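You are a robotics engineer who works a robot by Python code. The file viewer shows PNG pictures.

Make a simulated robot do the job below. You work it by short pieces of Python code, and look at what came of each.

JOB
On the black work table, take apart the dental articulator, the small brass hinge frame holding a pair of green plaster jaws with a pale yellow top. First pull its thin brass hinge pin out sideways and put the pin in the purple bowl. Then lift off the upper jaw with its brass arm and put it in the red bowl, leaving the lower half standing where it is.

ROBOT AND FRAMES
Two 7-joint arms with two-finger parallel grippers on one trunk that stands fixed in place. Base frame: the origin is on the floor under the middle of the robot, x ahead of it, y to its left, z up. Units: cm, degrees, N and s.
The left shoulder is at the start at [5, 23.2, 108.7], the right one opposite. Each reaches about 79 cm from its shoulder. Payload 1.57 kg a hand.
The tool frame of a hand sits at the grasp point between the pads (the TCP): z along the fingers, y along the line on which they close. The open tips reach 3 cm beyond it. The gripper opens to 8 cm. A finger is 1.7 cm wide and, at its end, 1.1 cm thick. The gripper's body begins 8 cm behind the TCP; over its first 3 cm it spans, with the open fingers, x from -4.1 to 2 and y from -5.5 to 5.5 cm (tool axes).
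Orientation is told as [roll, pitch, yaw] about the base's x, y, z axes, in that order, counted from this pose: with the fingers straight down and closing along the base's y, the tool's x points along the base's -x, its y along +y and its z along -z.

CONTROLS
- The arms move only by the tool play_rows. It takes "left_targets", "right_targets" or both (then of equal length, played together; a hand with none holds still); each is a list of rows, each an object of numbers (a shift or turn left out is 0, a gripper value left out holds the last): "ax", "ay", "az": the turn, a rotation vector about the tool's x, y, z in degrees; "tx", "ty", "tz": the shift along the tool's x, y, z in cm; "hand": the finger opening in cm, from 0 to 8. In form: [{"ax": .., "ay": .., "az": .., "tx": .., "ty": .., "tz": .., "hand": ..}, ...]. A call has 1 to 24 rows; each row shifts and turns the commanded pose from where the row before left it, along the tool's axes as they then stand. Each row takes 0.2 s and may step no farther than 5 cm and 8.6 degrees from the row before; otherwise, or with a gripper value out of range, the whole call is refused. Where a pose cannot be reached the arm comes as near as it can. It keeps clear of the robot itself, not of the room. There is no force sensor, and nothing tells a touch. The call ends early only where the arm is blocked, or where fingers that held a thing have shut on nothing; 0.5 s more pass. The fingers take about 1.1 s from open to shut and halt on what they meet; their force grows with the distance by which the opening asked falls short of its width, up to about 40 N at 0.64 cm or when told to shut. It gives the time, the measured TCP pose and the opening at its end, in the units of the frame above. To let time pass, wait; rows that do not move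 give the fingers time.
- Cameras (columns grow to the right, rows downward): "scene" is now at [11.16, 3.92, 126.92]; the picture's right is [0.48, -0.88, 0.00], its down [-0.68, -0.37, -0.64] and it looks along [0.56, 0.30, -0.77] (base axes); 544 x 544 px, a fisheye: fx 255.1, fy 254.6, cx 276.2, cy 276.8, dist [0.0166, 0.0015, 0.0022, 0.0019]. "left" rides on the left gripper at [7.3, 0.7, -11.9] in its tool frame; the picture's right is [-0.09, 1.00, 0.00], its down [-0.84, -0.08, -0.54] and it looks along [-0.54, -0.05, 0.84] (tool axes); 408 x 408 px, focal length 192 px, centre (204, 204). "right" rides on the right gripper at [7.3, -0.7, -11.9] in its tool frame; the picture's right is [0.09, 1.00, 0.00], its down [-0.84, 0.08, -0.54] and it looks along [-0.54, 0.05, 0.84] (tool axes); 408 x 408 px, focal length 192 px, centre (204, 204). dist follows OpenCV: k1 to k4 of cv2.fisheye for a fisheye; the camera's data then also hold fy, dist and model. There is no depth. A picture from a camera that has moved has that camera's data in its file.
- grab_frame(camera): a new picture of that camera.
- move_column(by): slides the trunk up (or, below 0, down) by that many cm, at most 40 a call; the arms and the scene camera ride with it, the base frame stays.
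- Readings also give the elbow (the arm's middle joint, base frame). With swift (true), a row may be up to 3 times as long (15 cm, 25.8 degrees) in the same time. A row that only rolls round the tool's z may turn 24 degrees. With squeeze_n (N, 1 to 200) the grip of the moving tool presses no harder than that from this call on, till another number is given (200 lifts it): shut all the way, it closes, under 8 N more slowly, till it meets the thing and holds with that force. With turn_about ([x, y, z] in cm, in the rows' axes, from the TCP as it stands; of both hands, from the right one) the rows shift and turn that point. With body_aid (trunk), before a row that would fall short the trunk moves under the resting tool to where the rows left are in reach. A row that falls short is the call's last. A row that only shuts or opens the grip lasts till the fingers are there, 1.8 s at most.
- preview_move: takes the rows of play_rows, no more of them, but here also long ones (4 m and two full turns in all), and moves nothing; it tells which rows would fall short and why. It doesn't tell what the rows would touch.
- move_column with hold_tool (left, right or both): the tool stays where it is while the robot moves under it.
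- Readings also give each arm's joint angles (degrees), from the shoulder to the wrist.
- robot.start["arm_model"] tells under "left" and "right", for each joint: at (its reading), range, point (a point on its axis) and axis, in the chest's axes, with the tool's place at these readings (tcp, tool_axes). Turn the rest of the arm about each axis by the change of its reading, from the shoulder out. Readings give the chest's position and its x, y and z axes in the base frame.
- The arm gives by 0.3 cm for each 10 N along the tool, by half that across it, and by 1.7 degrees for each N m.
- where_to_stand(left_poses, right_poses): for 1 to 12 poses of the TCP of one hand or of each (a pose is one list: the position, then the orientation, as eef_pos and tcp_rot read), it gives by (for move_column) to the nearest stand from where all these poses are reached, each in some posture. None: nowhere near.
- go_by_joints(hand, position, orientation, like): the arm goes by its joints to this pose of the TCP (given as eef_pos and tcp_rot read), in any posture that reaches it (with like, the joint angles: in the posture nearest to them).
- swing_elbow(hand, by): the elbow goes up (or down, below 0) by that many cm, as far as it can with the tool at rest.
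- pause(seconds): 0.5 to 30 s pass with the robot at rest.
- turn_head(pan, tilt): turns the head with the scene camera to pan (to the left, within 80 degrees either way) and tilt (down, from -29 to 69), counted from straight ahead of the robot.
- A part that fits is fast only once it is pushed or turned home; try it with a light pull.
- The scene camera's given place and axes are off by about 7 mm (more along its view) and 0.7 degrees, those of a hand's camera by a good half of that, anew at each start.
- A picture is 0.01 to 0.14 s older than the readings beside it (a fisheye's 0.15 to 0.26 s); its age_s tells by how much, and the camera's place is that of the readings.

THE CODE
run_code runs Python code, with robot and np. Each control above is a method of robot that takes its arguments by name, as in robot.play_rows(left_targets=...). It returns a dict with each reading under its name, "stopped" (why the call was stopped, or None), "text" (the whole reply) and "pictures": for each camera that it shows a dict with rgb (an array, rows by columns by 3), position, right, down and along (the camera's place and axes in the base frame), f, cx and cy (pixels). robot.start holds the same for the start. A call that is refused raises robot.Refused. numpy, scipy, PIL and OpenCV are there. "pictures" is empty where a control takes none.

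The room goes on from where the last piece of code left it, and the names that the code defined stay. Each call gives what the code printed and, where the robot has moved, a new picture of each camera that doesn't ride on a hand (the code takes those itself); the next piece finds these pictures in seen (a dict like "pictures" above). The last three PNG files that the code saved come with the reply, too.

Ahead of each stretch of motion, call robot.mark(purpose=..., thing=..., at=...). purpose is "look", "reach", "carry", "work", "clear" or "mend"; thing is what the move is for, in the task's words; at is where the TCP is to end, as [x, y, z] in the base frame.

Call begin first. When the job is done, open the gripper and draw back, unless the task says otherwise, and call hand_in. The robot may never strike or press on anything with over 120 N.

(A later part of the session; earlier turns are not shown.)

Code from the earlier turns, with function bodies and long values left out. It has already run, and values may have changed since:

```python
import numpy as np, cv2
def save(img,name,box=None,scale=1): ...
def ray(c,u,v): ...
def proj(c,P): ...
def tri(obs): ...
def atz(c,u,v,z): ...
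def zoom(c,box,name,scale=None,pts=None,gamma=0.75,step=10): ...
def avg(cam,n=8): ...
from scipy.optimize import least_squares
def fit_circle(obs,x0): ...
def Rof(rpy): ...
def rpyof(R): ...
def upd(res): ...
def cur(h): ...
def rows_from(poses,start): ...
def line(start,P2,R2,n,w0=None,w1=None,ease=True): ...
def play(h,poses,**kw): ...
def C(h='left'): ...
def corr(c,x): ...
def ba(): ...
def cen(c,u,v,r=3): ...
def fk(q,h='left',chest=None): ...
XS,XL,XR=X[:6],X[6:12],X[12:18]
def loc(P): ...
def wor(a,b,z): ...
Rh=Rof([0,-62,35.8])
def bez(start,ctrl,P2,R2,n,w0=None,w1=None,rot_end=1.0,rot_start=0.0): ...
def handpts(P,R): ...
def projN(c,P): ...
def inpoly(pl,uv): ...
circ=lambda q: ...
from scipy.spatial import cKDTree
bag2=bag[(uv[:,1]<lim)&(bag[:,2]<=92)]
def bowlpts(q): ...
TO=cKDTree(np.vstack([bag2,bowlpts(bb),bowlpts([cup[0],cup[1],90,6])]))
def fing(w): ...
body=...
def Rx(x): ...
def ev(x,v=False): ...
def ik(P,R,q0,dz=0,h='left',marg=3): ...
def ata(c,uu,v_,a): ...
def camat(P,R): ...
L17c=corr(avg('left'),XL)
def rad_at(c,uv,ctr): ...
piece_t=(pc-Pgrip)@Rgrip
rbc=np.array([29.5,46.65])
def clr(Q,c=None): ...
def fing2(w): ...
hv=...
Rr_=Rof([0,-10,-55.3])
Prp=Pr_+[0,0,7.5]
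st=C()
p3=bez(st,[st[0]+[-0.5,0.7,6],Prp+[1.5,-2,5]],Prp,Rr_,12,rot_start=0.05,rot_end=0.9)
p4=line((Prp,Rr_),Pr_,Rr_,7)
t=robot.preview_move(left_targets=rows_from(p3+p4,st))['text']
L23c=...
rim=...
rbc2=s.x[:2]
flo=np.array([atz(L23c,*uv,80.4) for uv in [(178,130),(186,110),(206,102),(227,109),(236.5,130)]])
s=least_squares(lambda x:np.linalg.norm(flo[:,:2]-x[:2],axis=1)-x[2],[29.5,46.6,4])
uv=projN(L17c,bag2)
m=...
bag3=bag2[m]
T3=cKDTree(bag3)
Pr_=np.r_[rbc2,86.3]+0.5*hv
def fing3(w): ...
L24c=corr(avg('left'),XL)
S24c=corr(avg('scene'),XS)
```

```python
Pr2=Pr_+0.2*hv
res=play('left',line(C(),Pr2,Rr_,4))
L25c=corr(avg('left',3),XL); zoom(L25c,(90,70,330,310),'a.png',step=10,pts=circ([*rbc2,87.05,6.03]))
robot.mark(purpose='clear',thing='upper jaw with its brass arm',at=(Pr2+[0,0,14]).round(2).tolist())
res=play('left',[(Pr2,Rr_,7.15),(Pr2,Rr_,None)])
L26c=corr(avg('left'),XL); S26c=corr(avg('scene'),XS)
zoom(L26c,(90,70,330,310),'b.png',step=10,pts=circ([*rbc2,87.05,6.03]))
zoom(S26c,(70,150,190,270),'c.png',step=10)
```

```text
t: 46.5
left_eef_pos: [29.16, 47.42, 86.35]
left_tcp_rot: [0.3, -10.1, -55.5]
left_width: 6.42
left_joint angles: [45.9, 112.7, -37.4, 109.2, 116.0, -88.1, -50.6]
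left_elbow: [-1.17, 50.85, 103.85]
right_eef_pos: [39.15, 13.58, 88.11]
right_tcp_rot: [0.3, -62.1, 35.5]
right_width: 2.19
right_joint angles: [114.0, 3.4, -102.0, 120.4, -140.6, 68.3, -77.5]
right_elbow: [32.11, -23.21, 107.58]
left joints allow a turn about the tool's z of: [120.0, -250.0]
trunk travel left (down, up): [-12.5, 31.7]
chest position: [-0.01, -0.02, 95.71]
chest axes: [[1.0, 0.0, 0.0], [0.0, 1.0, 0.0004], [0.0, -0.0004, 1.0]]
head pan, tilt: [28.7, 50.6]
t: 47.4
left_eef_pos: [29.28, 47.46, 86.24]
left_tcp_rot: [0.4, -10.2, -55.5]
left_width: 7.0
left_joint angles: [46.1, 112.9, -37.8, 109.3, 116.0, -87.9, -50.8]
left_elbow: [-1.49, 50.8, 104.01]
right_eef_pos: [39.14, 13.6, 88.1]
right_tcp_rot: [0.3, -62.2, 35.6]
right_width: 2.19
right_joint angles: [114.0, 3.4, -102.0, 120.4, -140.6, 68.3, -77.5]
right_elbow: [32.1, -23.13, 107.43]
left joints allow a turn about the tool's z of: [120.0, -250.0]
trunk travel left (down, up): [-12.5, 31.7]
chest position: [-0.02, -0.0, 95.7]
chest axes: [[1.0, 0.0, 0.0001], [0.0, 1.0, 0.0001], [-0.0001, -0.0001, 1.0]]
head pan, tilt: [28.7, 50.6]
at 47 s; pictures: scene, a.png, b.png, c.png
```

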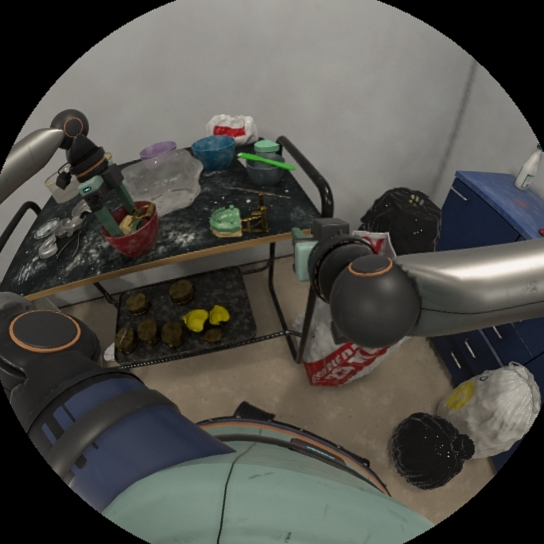

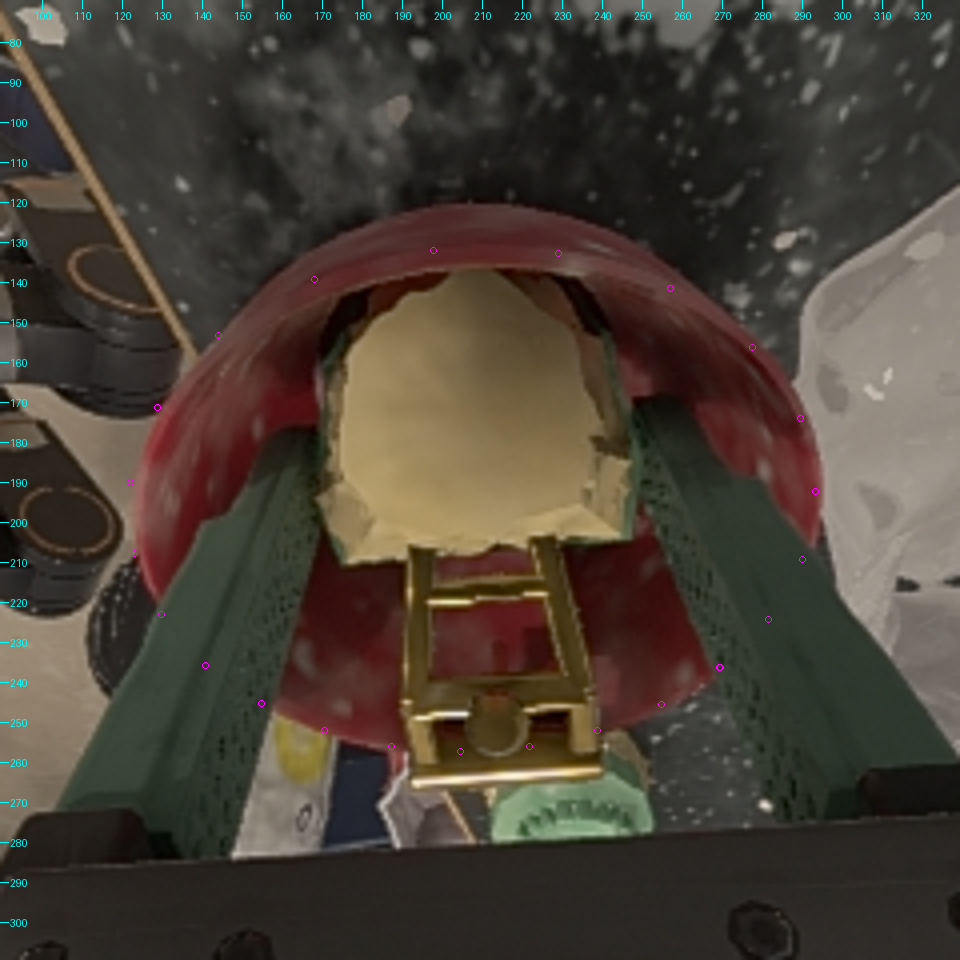

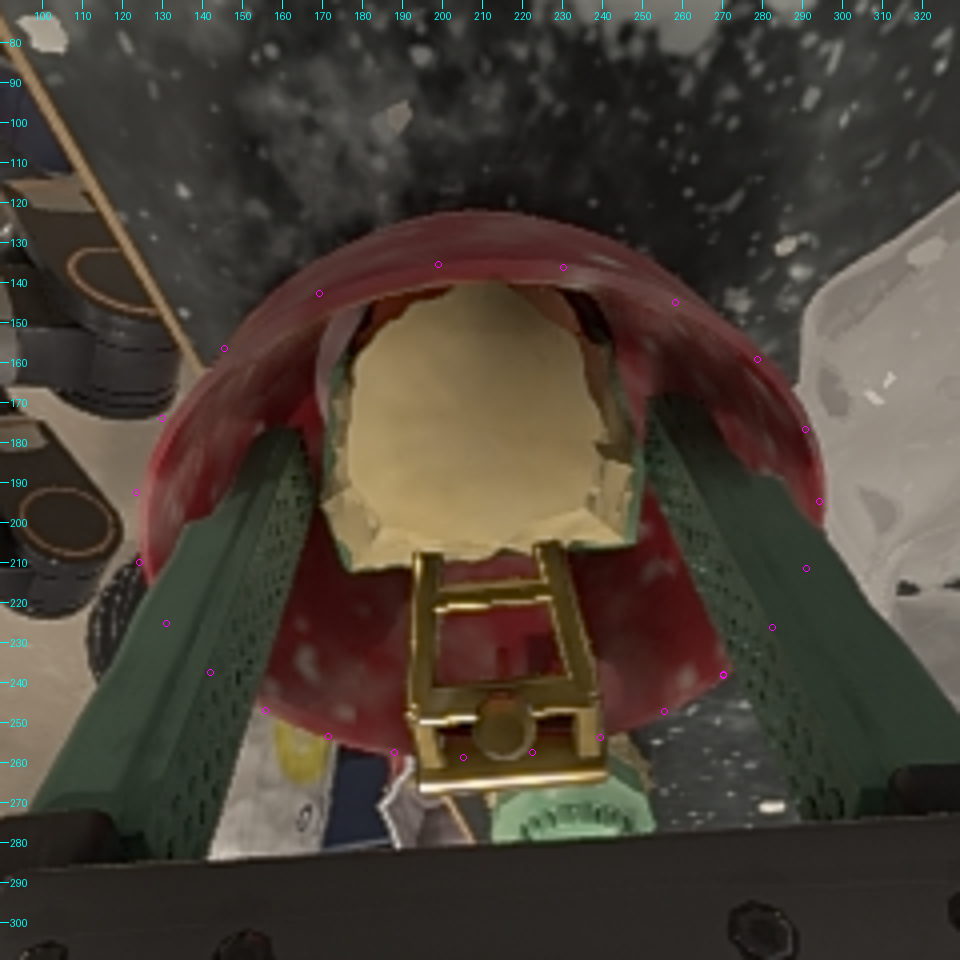

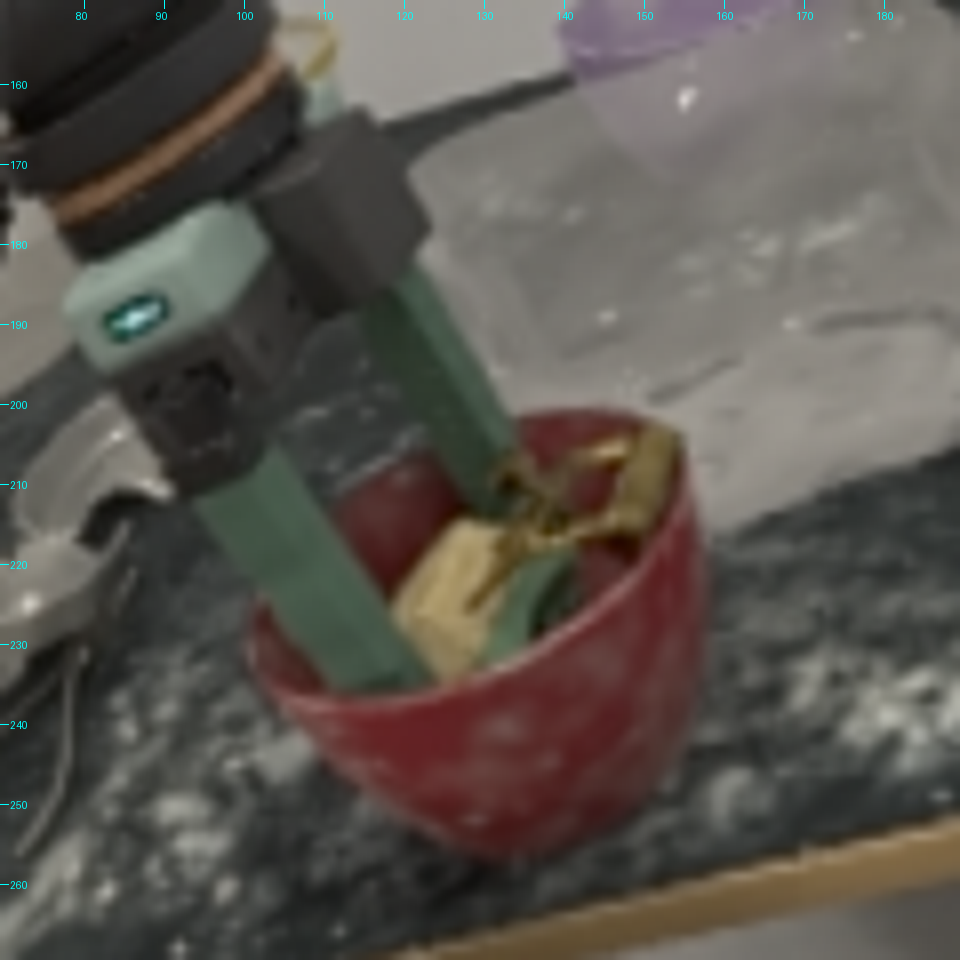

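```python
Pend=Pr2+[-0.5,0.7,16]
robot.mark(purpose='clear',thing='red bowl',at=Pend.round(2).tolist())
ps=line(C(),Pend,Rr_,9); ps=[(q[0],q[1],8.0 if i>=4 else None) for i,q in enumerate(ps)]
t=robot.preview_move(left_targets=rows_from(ps,C()))['text']; print(t)
if not t.startswith('every row'):
    Pend=Pr2+[-0.5,0.7,13]; ps=line(C(),Pend,Rr_,8); ps=[(q[0],q[1],8.0 if i>=4 else None) for i,q in enumerate(ps)]
    t=robot.preview_move(left_targets=rows_from(ps,C()))['text']; print(t)
    robot.mark(purpose='clear',thing='red bowl',at=Pend.round(2).tolist())
if t.startswith('every row'): res=play('left',ps)
L27c=corr(avg('left'),XL); S27c=corr(avg('scene'),XS); R27c=corr(avg('right'),XR)
zoom(L27c,(90,10,350,270),'a.png',step=20,pts=circ([*rbc2,87.05,6.03]))
zoom(S27c,(0,90,340,310),'b.png',step=20,scale=3)
zoom(R27c,(220,110,408,290),'c.png',step=10,pts=[[44.92,24.47,80.1],[41.34,28.19,80.1]])
```

```text
every row is in reach
t: 49.7
left_eef_pos: [28.95, 48.16, 102.22]
left_tcp_rot: [0.0, -10.1, -55.4]
left_width: 7.99
left_joint angles: [21.9, 123.5, -2.3, 87.5, 131.1, -105.8, -56.2]
left_elbow: [0.75, 47.86, 111.48]
right_eef_pos: [39.14, 13.61, 88.09]
right_tcp_rot: [0.3, -62.2, 35.6]
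right_width: 2.19
right_joint angles: [114.0, 3.3, -102.1, 120.4, -140.7, 68.3, -77.4]
right_elbow: [32.09, -23.02, 107.35]
left joints allow a turn about the tool's z of: [120.0, -240.0]
trunk travel left (down, up): [-12.5, 31.7]
chest position: [0.05, -0.0, 95.73]
chest axes: [[1.0, 0.0, 0.0], [0.0, 1.0, 0.0], [0.0, 0.0, 1.0]]
head pan, tilt: [28.7, 50.6]
at 50 s; pictures: scene, a.png, b.png, c.png
```

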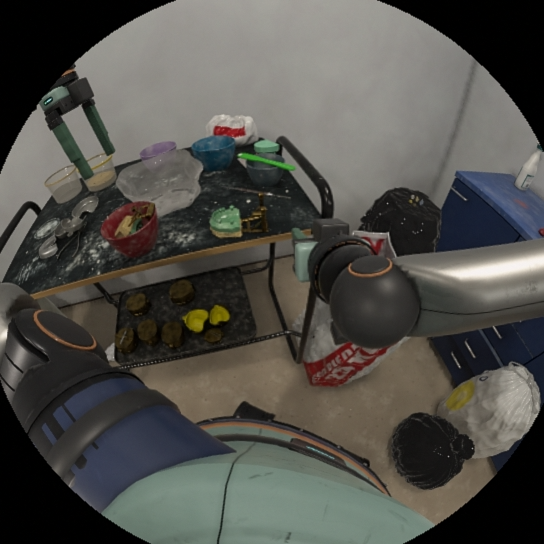

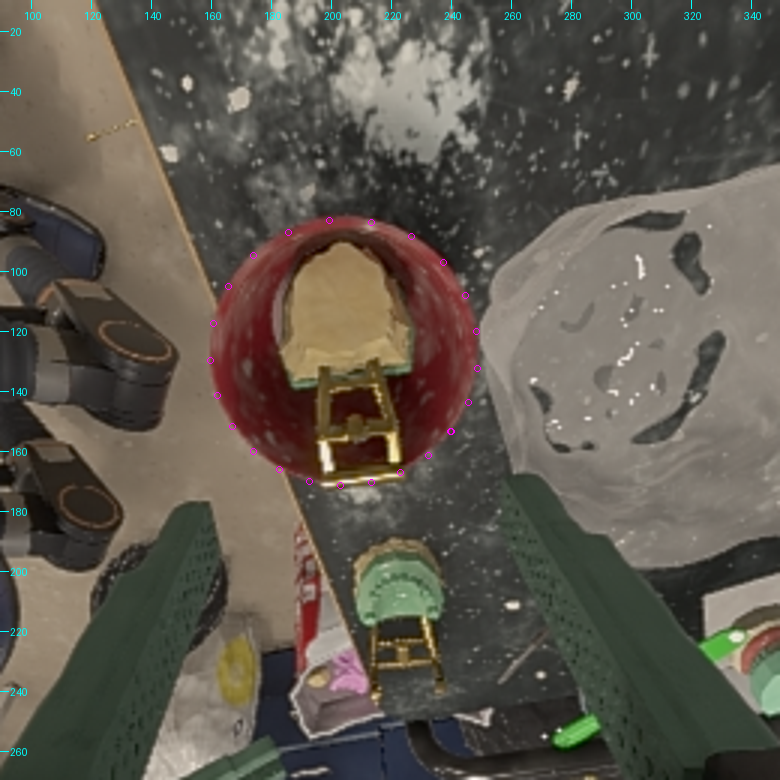

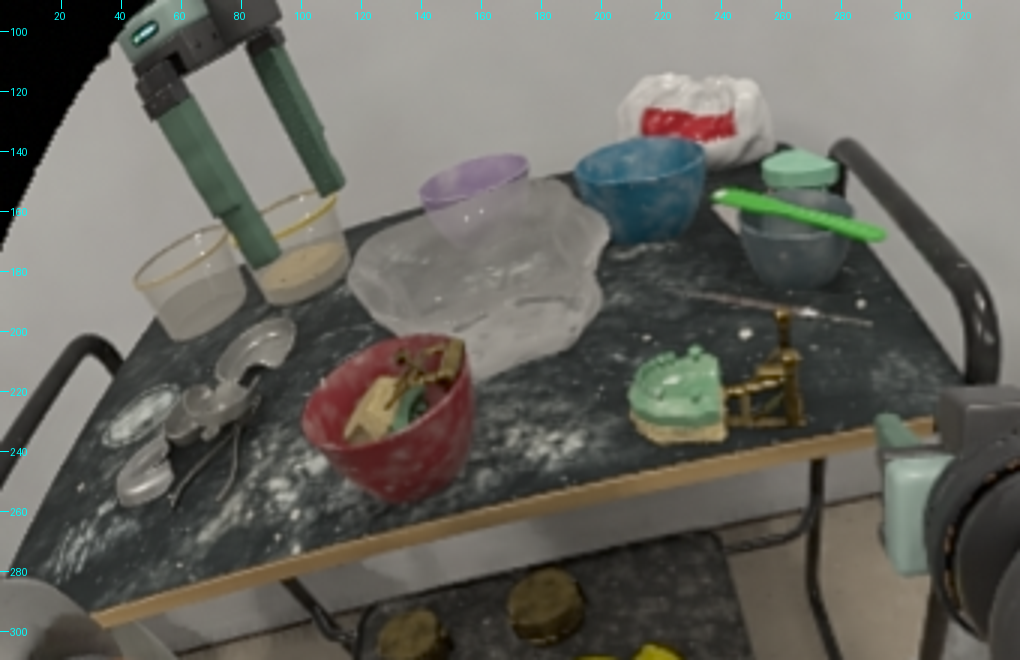

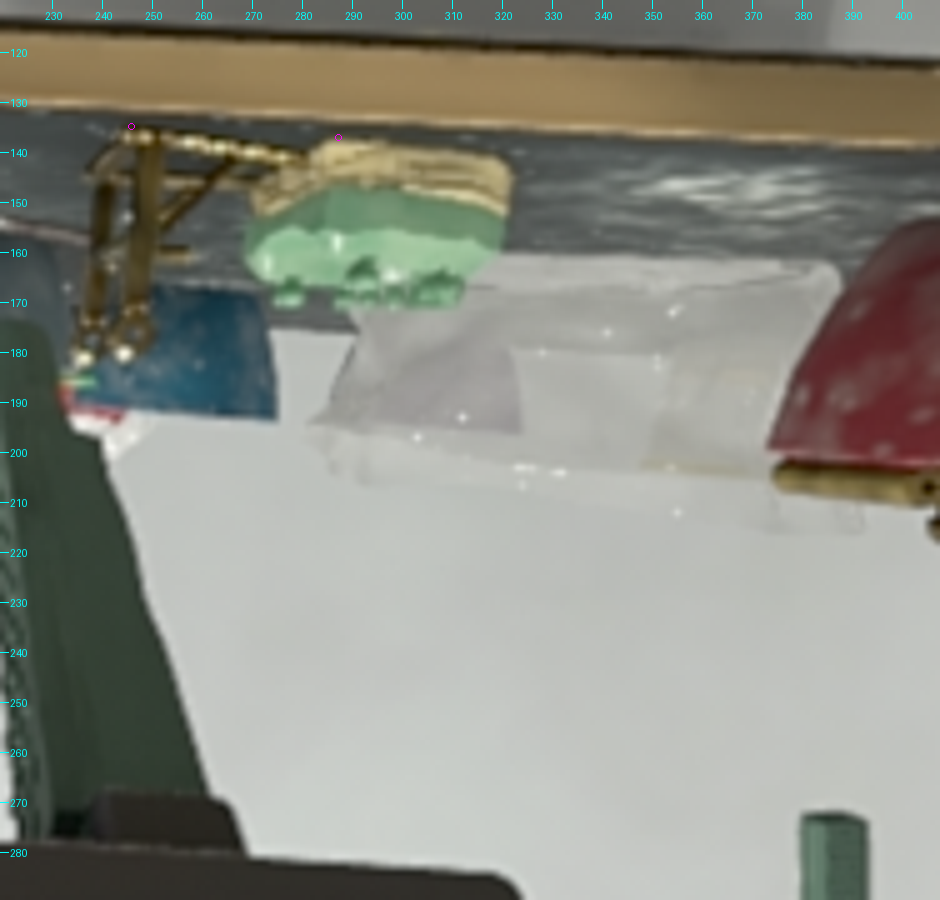

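```python
st=C('right'); Pe=st[0]+np.array([-1,-5,7])
ps=line(st,Pe,Rh,5,2.2,8.0)
t=robot.preview_move(right_targets=rows_from(ps,st))['text']; print(t)
robot.mark(purpose='clear',thing='lower half of the articulator',at=Pe.round(2).tolist())
if t.startswith('every row'): res=play('right',ps)
S28c=corr(avg('scene'),XS); zoom(S28c,(0,90,340,310),'b.png',step=20,scale=3)
```

```text
every row is in reach
t: 51.0
left_eef_pos: [28.96, 48.16, 102.2]
left_tcp_rot: [0.0, -10.1, -55.4]
left_width: 7.99
left_joint angles: [22.0, 123.4, -2.4, 87.5, 131.1, -105.8, -56.2]
left_elbow: [0.75, 47.86, 111.48]
right_eef_pos: [38.09, 8.59, 95.1]
right_tcp_rot: [0.3, -62.1, 35.7]
right_width: 8.01
right_joint angles: [122.5, 16.2, -94.5, 127.9, -127.3, 66.4, -85.3]
right_elbow: [29.53, -29.26, 111.24]
right joints allow a turn about the tool's z of: [310.0, -130.0]
trunk travel left (down, up): [-12.5, 31.7]
chest position: [0.05, -0.0, 95.73]
chest axes: [[1.0, 0.0, 0.0], [0.0, 1.0, 0.0], [0.0, 0.0, 1.0]]
head pan, tilt: [28.7, 50.6]
at 51 s; pictures: scene, b.png
```

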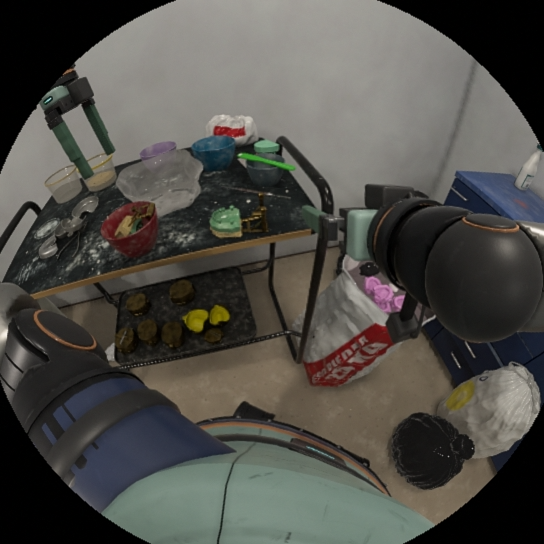

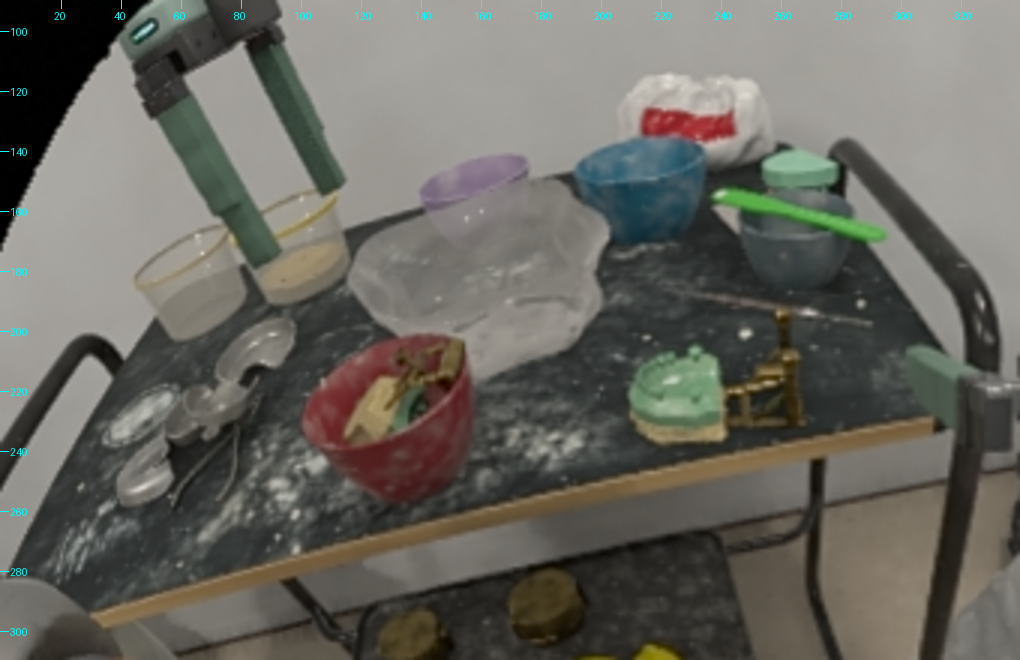

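Request:
hand_in()

```text
Handed in.
```

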